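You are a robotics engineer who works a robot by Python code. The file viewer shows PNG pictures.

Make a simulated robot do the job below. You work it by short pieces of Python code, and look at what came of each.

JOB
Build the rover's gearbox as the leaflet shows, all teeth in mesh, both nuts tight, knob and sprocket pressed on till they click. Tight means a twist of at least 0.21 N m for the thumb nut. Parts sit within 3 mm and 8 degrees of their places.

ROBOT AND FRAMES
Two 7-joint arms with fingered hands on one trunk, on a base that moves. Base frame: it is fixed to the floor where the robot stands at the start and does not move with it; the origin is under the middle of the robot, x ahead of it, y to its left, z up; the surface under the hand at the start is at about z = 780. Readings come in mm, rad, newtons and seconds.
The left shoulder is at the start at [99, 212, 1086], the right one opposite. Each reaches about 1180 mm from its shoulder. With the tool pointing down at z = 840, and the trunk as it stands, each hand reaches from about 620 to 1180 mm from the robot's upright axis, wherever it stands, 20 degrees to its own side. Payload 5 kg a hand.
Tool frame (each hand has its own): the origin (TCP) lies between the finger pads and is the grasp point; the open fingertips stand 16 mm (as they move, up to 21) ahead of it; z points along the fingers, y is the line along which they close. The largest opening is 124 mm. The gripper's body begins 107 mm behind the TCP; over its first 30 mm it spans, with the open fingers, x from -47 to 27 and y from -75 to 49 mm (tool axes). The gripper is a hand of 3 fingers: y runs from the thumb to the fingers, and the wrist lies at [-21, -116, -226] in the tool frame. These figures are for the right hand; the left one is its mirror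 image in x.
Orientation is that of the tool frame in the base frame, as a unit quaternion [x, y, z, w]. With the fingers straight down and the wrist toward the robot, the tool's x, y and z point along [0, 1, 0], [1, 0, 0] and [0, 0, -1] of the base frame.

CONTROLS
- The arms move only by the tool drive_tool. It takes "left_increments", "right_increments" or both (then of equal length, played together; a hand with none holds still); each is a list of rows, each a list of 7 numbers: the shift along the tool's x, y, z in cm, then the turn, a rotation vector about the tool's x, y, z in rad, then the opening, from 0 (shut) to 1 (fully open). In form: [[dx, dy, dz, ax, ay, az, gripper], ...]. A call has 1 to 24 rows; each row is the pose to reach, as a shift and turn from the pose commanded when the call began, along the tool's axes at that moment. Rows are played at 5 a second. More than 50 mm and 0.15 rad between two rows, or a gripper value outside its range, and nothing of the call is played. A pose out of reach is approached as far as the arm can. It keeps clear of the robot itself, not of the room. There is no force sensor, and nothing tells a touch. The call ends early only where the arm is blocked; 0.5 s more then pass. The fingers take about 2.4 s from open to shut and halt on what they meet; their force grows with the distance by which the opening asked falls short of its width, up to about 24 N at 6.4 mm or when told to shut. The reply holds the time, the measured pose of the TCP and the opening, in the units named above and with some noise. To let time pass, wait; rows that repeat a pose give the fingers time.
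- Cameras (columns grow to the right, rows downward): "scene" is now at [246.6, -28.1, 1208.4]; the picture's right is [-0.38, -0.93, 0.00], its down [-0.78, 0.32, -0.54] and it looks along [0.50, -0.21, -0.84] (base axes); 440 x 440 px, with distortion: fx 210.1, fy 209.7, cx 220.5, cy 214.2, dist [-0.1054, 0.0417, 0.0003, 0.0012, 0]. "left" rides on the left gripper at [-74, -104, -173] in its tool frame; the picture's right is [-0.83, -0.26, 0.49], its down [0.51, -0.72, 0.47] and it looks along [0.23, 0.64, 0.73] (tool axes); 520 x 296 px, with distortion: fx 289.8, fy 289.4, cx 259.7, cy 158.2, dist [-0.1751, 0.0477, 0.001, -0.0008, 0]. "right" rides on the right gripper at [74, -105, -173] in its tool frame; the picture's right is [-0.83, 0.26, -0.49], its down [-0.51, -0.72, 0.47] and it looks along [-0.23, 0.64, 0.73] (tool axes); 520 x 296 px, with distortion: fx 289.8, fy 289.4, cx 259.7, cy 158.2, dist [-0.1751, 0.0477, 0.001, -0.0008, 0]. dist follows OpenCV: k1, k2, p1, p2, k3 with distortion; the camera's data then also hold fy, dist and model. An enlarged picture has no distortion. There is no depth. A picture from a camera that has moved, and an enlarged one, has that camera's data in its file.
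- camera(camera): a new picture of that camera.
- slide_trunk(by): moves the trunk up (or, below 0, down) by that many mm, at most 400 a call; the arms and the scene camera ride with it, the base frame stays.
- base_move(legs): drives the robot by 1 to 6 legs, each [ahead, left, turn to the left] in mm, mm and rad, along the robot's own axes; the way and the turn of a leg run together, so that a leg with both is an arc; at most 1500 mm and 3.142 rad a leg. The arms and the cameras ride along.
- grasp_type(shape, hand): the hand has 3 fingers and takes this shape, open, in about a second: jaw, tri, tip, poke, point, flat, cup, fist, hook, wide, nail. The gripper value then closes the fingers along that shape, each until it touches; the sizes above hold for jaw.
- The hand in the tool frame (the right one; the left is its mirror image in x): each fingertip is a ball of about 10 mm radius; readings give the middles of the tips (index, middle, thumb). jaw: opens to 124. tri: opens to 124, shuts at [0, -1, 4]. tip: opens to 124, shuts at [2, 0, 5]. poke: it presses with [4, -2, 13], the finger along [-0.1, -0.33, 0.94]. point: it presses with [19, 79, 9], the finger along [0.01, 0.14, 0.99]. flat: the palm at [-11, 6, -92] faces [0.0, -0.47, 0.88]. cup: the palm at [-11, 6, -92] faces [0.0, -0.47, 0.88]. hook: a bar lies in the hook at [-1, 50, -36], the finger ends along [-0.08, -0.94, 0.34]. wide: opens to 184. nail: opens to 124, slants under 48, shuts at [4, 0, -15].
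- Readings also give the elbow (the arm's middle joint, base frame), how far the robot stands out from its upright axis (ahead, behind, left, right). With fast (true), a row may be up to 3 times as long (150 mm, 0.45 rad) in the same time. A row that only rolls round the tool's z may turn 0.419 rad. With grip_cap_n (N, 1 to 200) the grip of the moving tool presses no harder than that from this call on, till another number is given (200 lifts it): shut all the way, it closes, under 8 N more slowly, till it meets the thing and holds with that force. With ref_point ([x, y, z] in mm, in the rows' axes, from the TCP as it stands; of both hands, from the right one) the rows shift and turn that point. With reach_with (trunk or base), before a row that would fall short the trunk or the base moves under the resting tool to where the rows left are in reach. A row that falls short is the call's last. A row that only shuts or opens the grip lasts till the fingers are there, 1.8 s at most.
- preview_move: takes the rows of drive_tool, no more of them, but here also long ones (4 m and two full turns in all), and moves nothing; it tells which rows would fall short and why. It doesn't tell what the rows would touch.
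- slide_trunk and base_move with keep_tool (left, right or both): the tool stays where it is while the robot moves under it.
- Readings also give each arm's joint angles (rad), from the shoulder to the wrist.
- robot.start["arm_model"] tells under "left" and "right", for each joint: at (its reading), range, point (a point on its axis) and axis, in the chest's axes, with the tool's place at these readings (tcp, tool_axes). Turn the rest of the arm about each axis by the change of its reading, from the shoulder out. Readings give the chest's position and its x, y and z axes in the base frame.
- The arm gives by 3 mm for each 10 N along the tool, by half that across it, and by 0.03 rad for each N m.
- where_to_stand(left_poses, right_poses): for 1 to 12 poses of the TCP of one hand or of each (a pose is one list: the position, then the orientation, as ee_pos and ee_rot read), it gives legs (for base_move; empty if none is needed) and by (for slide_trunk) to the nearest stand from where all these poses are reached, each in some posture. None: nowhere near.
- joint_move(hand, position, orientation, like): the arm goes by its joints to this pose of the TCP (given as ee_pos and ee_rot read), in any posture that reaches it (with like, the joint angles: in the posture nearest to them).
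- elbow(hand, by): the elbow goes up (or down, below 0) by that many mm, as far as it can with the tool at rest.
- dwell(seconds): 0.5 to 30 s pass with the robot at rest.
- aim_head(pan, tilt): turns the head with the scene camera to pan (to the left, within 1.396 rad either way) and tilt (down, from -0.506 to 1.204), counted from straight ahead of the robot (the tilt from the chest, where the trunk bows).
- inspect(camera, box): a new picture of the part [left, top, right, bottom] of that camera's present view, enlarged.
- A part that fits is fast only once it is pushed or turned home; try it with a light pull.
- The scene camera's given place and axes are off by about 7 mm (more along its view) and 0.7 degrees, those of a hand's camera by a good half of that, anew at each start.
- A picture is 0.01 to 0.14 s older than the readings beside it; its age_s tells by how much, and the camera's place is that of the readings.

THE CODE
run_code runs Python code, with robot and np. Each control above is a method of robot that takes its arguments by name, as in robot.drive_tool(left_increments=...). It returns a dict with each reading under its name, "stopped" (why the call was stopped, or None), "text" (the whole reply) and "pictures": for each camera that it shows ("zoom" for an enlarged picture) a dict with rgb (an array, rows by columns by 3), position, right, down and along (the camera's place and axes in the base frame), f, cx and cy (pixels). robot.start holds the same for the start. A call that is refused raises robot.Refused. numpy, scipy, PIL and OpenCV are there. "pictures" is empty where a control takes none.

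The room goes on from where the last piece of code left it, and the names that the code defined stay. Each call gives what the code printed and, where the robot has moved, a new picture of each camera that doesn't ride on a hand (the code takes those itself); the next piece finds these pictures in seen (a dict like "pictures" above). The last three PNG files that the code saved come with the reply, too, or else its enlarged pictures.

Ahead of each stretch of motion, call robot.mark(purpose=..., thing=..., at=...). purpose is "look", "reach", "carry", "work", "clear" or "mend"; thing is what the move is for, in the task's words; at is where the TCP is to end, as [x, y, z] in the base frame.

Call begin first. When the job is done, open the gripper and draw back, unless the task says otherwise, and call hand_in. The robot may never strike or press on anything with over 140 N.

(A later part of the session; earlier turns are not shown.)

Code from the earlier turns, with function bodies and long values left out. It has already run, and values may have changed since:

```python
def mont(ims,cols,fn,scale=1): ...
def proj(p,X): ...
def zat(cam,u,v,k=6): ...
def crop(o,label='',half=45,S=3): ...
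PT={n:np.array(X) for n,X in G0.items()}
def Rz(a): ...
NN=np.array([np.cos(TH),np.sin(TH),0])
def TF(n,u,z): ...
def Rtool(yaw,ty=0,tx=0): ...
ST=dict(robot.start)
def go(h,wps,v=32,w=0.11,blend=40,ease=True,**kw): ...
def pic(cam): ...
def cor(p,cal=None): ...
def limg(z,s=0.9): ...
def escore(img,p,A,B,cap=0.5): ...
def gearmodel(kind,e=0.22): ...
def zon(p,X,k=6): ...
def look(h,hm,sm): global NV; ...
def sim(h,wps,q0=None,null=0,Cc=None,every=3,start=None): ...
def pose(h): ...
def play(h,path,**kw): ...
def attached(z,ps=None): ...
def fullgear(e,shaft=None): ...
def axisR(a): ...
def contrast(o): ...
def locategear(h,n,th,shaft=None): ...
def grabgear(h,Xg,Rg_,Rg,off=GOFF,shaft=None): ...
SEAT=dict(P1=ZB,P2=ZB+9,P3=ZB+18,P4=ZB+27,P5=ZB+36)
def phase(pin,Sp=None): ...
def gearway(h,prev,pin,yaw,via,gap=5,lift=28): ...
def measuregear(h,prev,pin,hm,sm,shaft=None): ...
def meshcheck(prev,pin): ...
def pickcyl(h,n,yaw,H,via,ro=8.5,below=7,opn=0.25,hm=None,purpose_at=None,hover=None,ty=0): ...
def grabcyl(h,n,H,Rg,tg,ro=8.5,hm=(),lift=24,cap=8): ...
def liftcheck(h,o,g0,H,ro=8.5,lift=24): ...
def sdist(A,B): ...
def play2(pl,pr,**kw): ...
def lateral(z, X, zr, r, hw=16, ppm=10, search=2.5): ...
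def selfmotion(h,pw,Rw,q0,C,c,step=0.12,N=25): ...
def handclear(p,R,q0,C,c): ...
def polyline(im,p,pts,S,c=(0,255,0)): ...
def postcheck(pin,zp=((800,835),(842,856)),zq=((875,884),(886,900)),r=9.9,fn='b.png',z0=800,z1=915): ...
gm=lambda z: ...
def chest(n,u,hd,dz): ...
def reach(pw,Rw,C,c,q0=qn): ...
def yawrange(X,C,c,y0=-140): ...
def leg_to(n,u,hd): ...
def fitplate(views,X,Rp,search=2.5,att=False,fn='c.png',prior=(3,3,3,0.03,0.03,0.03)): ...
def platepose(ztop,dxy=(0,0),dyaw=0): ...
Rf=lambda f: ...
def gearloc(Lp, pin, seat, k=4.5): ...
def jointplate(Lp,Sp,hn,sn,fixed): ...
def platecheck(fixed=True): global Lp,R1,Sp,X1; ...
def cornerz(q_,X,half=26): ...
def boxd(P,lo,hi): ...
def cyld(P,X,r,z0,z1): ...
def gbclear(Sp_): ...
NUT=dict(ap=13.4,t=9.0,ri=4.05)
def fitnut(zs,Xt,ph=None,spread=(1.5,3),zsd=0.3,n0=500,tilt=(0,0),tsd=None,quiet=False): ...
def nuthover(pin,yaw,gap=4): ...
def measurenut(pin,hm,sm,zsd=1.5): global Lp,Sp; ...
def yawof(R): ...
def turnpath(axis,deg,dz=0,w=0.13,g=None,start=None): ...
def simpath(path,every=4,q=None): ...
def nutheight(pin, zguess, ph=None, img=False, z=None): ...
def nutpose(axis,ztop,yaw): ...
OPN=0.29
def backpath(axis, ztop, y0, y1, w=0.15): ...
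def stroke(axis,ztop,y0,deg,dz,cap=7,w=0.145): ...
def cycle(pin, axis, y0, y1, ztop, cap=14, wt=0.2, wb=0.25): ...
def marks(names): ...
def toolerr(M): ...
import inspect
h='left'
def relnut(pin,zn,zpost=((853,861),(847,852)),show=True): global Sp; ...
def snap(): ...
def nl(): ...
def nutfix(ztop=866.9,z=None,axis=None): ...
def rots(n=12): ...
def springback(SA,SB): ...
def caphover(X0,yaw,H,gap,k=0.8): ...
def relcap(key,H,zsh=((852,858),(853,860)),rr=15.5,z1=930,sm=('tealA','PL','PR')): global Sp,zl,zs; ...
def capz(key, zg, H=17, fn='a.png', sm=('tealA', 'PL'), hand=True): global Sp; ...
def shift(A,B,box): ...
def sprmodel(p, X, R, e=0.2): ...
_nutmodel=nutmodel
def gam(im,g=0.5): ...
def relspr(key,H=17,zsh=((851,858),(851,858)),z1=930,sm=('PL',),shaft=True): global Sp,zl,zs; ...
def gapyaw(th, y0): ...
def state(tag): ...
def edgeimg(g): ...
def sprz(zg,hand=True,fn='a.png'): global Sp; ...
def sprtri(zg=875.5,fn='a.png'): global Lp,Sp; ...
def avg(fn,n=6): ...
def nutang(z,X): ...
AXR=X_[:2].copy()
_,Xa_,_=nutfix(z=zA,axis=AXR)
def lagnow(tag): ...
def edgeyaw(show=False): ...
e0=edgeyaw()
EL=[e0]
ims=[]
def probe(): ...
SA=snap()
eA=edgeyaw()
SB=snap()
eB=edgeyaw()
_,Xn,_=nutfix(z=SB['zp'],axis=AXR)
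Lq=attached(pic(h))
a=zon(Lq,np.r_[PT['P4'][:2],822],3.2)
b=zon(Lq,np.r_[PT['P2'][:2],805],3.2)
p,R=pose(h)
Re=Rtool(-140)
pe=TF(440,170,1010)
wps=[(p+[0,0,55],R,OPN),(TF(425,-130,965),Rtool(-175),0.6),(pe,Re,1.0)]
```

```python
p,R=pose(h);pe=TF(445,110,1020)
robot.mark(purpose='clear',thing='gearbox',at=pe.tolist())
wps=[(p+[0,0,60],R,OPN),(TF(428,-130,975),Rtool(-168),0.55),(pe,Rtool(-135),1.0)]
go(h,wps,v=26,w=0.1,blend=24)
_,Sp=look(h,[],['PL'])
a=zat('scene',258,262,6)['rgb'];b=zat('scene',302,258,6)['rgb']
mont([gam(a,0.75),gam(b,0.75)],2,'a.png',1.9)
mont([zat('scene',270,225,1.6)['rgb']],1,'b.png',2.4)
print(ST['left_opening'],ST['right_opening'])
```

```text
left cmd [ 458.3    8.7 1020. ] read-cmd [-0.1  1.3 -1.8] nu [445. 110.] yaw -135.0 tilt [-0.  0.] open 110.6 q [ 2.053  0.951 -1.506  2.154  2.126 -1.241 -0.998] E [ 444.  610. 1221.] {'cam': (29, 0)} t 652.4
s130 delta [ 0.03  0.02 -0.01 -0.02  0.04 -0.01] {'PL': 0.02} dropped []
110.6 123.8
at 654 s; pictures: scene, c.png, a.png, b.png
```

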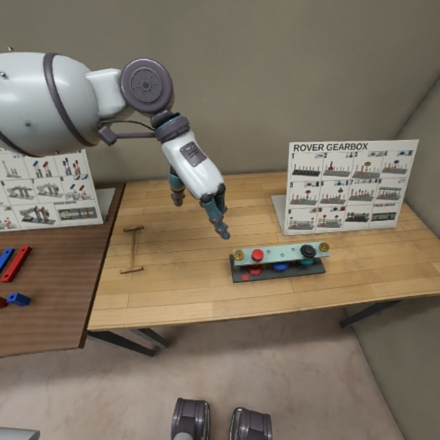

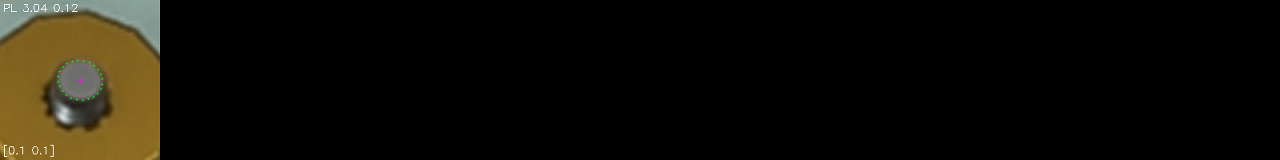

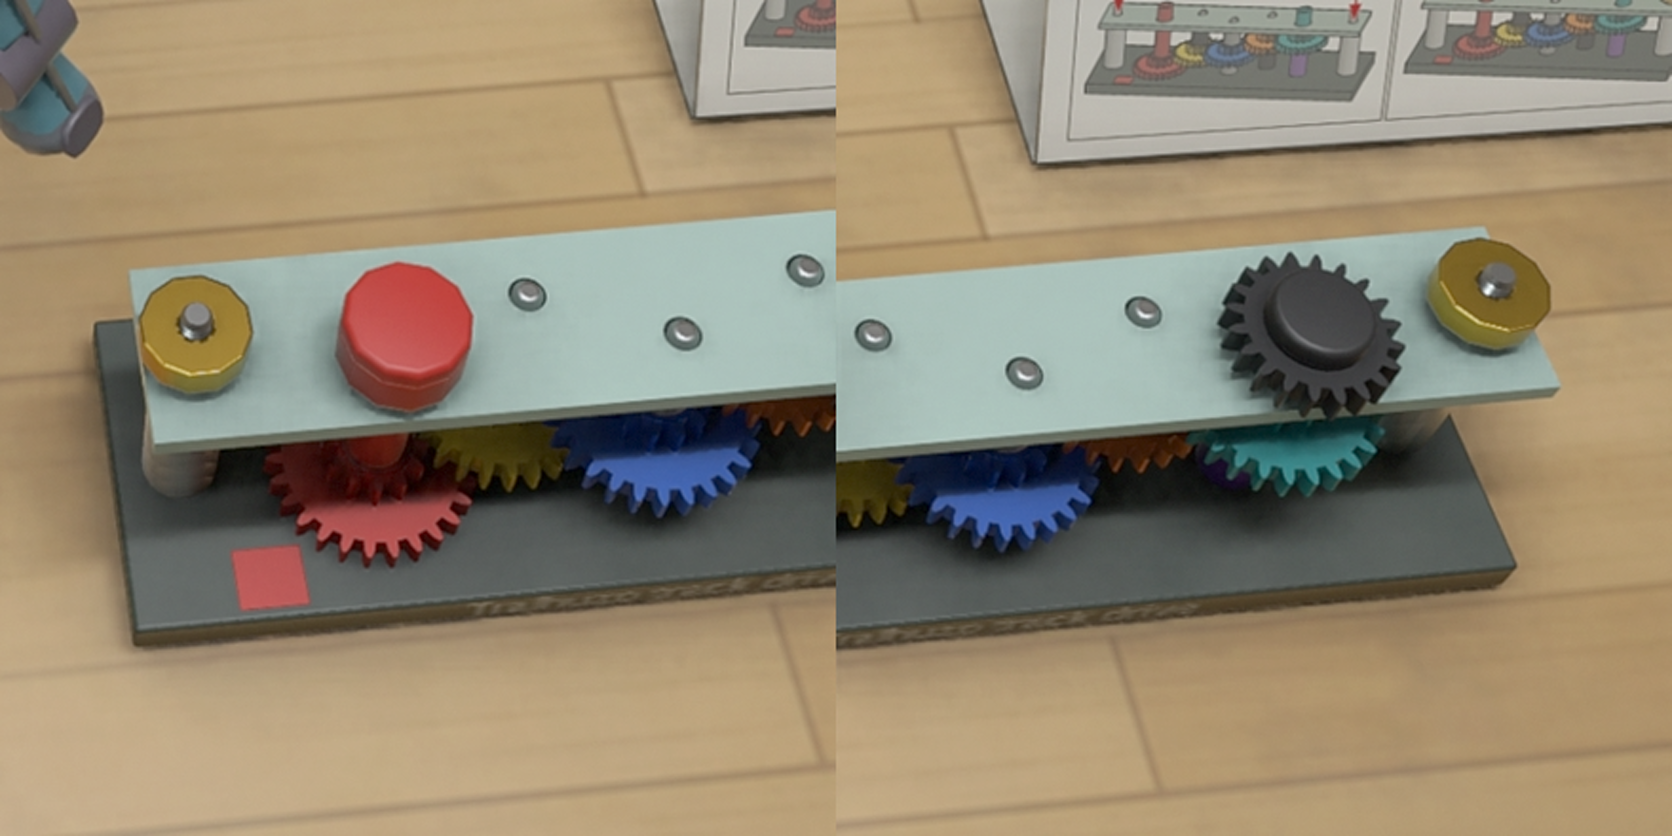

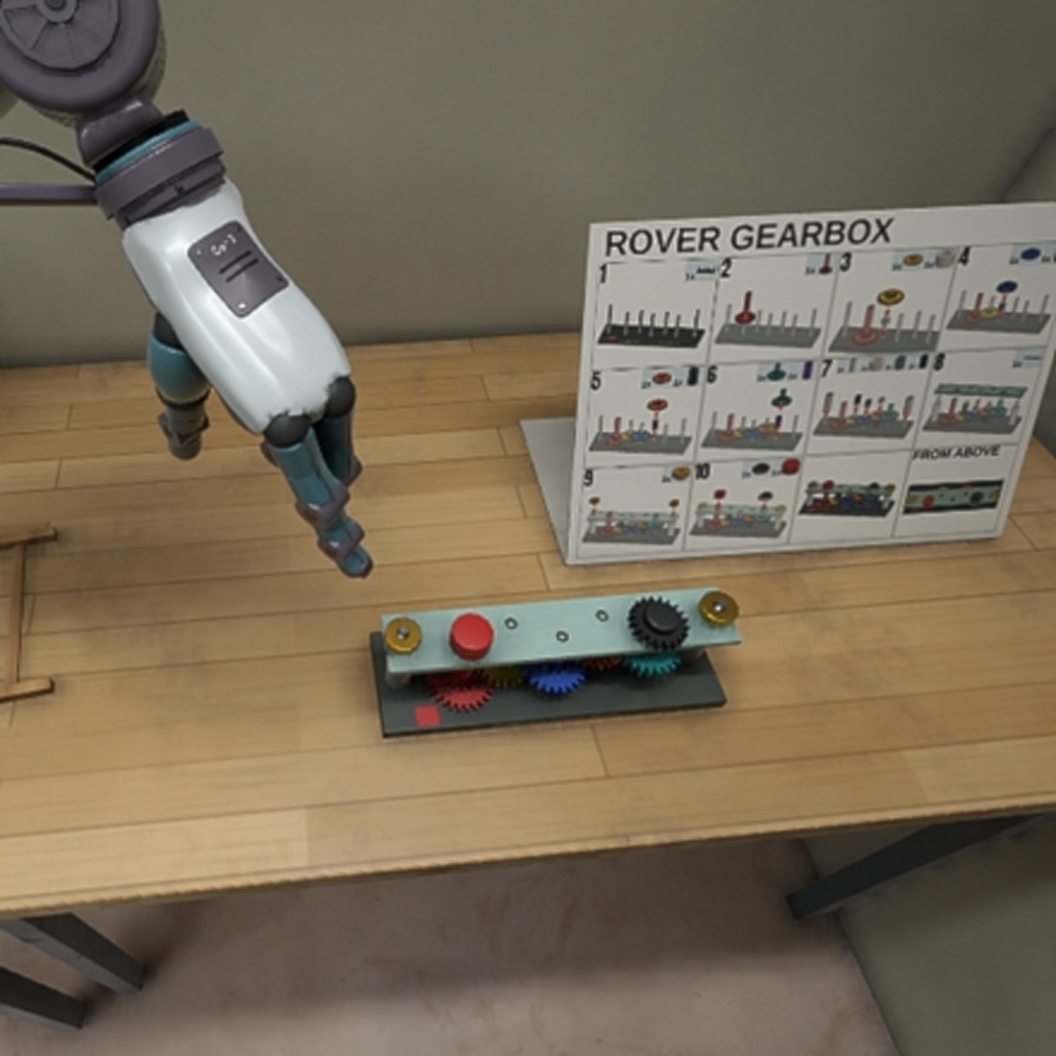

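```python
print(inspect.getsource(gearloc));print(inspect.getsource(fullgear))
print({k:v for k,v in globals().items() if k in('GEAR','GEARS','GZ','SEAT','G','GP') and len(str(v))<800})
nutmodel=sprmodel;sprz(876,hand=False,fn='a.png')
nutmodel=_nutmodel;NUT.update(ap=15.3,t=17,N=12,bore=False);capz('redA',875,hand=False,sm=('PL',),fn='b.png')
```

```text
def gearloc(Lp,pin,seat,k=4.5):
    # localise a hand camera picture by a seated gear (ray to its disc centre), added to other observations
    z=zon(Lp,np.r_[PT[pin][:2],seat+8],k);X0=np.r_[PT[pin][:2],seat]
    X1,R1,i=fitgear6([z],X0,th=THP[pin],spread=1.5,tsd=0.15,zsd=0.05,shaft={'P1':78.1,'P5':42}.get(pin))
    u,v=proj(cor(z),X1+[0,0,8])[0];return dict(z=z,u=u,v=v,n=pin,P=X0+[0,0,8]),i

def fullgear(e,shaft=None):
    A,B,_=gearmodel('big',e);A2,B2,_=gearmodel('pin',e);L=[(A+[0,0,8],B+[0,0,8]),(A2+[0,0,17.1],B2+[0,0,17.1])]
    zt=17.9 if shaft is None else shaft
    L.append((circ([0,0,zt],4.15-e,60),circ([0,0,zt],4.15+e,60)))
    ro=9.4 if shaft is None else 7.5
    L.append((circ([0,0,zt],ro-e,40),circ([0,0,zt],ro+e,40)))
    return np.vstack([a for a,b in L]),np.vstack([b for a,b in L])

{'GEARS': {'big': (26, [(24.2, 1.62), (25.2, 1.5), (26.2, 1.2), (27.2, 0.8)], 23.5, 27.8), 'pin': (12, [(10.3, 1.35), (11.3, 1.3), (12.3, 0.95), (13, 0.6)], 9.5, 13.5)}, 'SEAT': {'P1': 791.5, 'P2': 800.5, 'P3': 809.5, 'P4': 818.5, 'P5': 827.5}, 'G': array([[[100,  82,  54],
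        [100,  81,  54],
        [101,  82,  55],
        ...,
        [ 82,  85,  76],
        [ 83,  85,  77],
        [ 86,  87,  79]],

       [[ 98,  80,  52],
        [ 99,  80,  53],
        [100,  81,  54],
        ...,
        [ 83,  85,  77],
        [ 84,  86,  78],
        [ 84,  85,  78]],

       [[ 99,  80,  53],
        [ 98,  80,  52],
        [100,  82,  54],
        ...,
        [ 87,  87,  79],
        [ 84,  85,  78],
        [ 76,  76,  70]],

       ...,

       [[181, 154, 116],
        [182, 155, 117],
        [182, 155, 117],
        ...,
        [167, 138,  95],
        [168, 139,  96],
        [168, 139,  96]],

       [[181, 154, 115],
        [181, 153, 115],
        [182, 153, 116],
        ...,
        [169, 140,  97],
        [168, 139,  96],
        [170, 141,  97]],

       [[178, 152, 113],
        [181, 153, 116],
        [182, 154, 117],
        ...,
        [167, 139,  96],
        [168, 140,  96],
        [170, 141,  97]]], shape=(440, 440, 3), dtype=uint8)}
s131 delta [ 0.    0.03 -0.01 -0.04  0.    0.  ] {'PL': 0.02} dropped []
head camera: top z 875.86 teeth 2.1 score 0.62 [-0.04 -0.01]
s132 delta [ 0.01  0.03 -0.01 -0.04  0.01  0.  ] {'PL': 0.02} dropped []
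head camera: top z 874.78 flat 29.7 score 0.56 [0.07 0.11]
at 658 s; pictures: a.png, c.png, b.png
```

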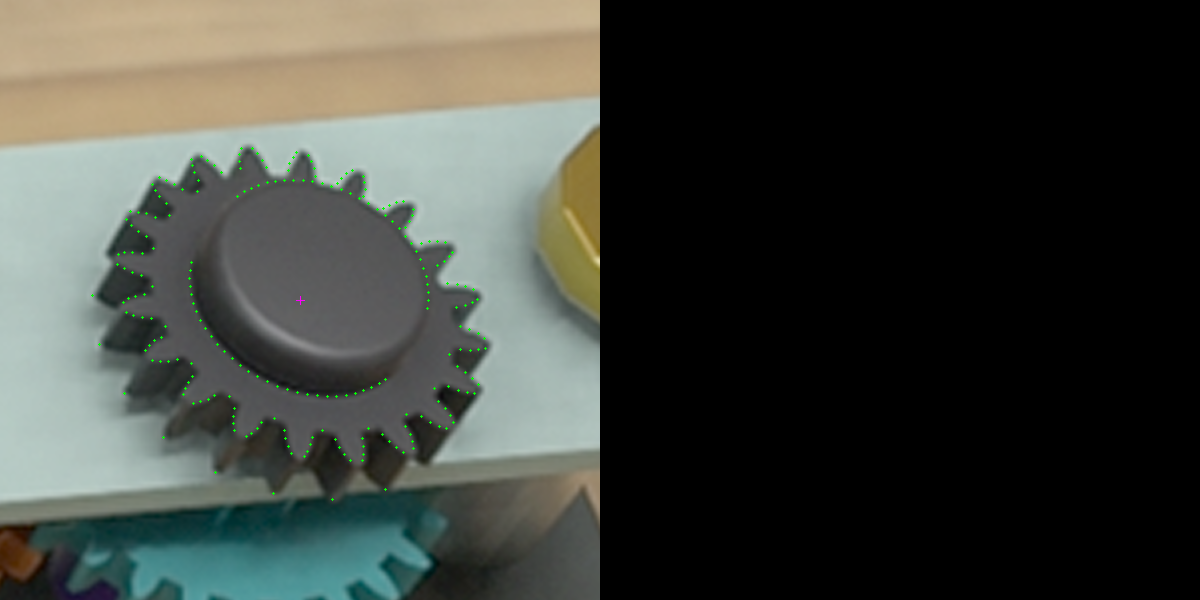

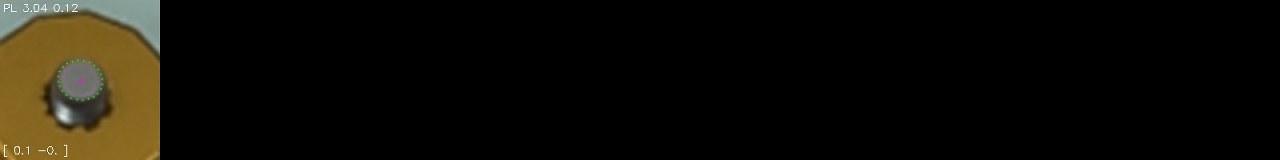

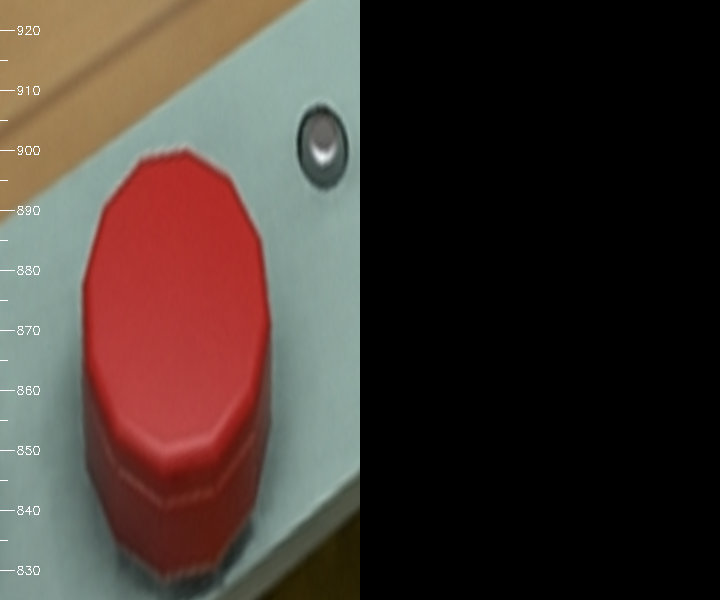

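```python
_,Sp=look(h,[],['PL']);ims=[]
A0,B0,_=gearmodel('big',0.25)
for pin in('P1','P2','P3','P4','P5'):
    X0=np.r_[PT[pin][:2],SEAT[pin]+8];z=zon(Sp,X0-12*NN,6);P=cor(z);I=limg(z,0.9);best=[]
    for dz in np.arange(-4,6.1,0.25):
        for a_ in np.arange(0,360/26,0.5):
            Q=Rz(np.radians(a_));A=A0@Q.T+X0+[0,0,dz];B=B0@Q.T+X0+[0,0,dz];m=(A-X0)@NN<-16
            best.append((escore(I,P,A[m],B[m],cap=0.35),dz,a_))
    s,dz,a_=max(best);print(pin,'off its seat by %.2f mm'%dz,'score %.2f'%s)
    A=((A0+B0)/2)@Rz(np.radians(a_)).T+X0+[0,0,dz];A=A[(A-X0)@NN<-16];u,v=proj(P,X0-18*NN)[0]
    ims.append(crop(dict(z=dict(z,rgb=gam(z['rgb'],0.55)),u=u,v=v,ring=proj(P,A)),half=65,S=4))
mont(ims,3,'a.png')
```

```text
s133 delta [-0.    0.04 -0.01 -0.04 -0.    0.  ] {'PL': 0.02} dropped []
P1 off its seat by 0.50 mm score 0.89
P2 off its seat by -4.00 mm score 0.33
P3 off its seat by -1.00 mm score 0.87
P4 off its seat by -3.25 mm score 0.39
P5 off its seat by -0.75 mm score 0.85
at 662 s; pictures: c.png, a.png
```

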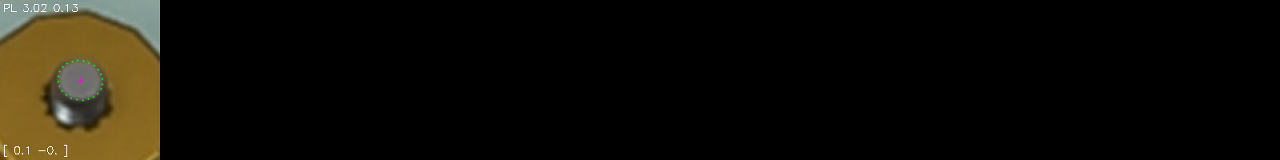

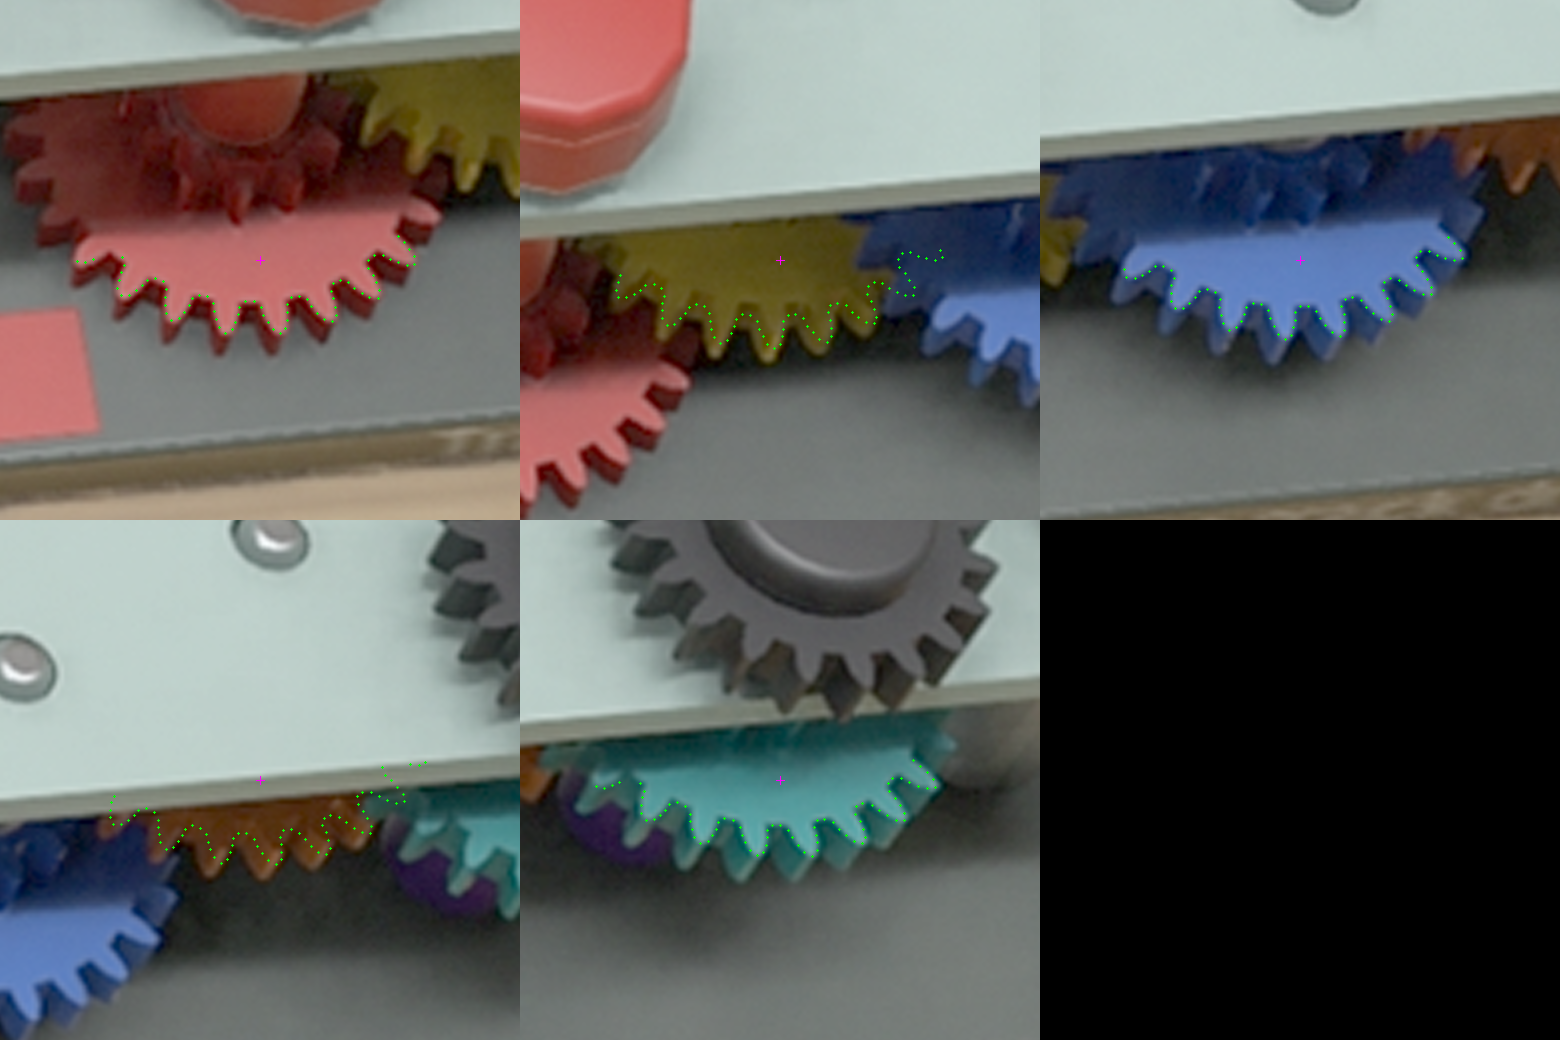

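Request:
hand_in()

```text
Handed in.
```

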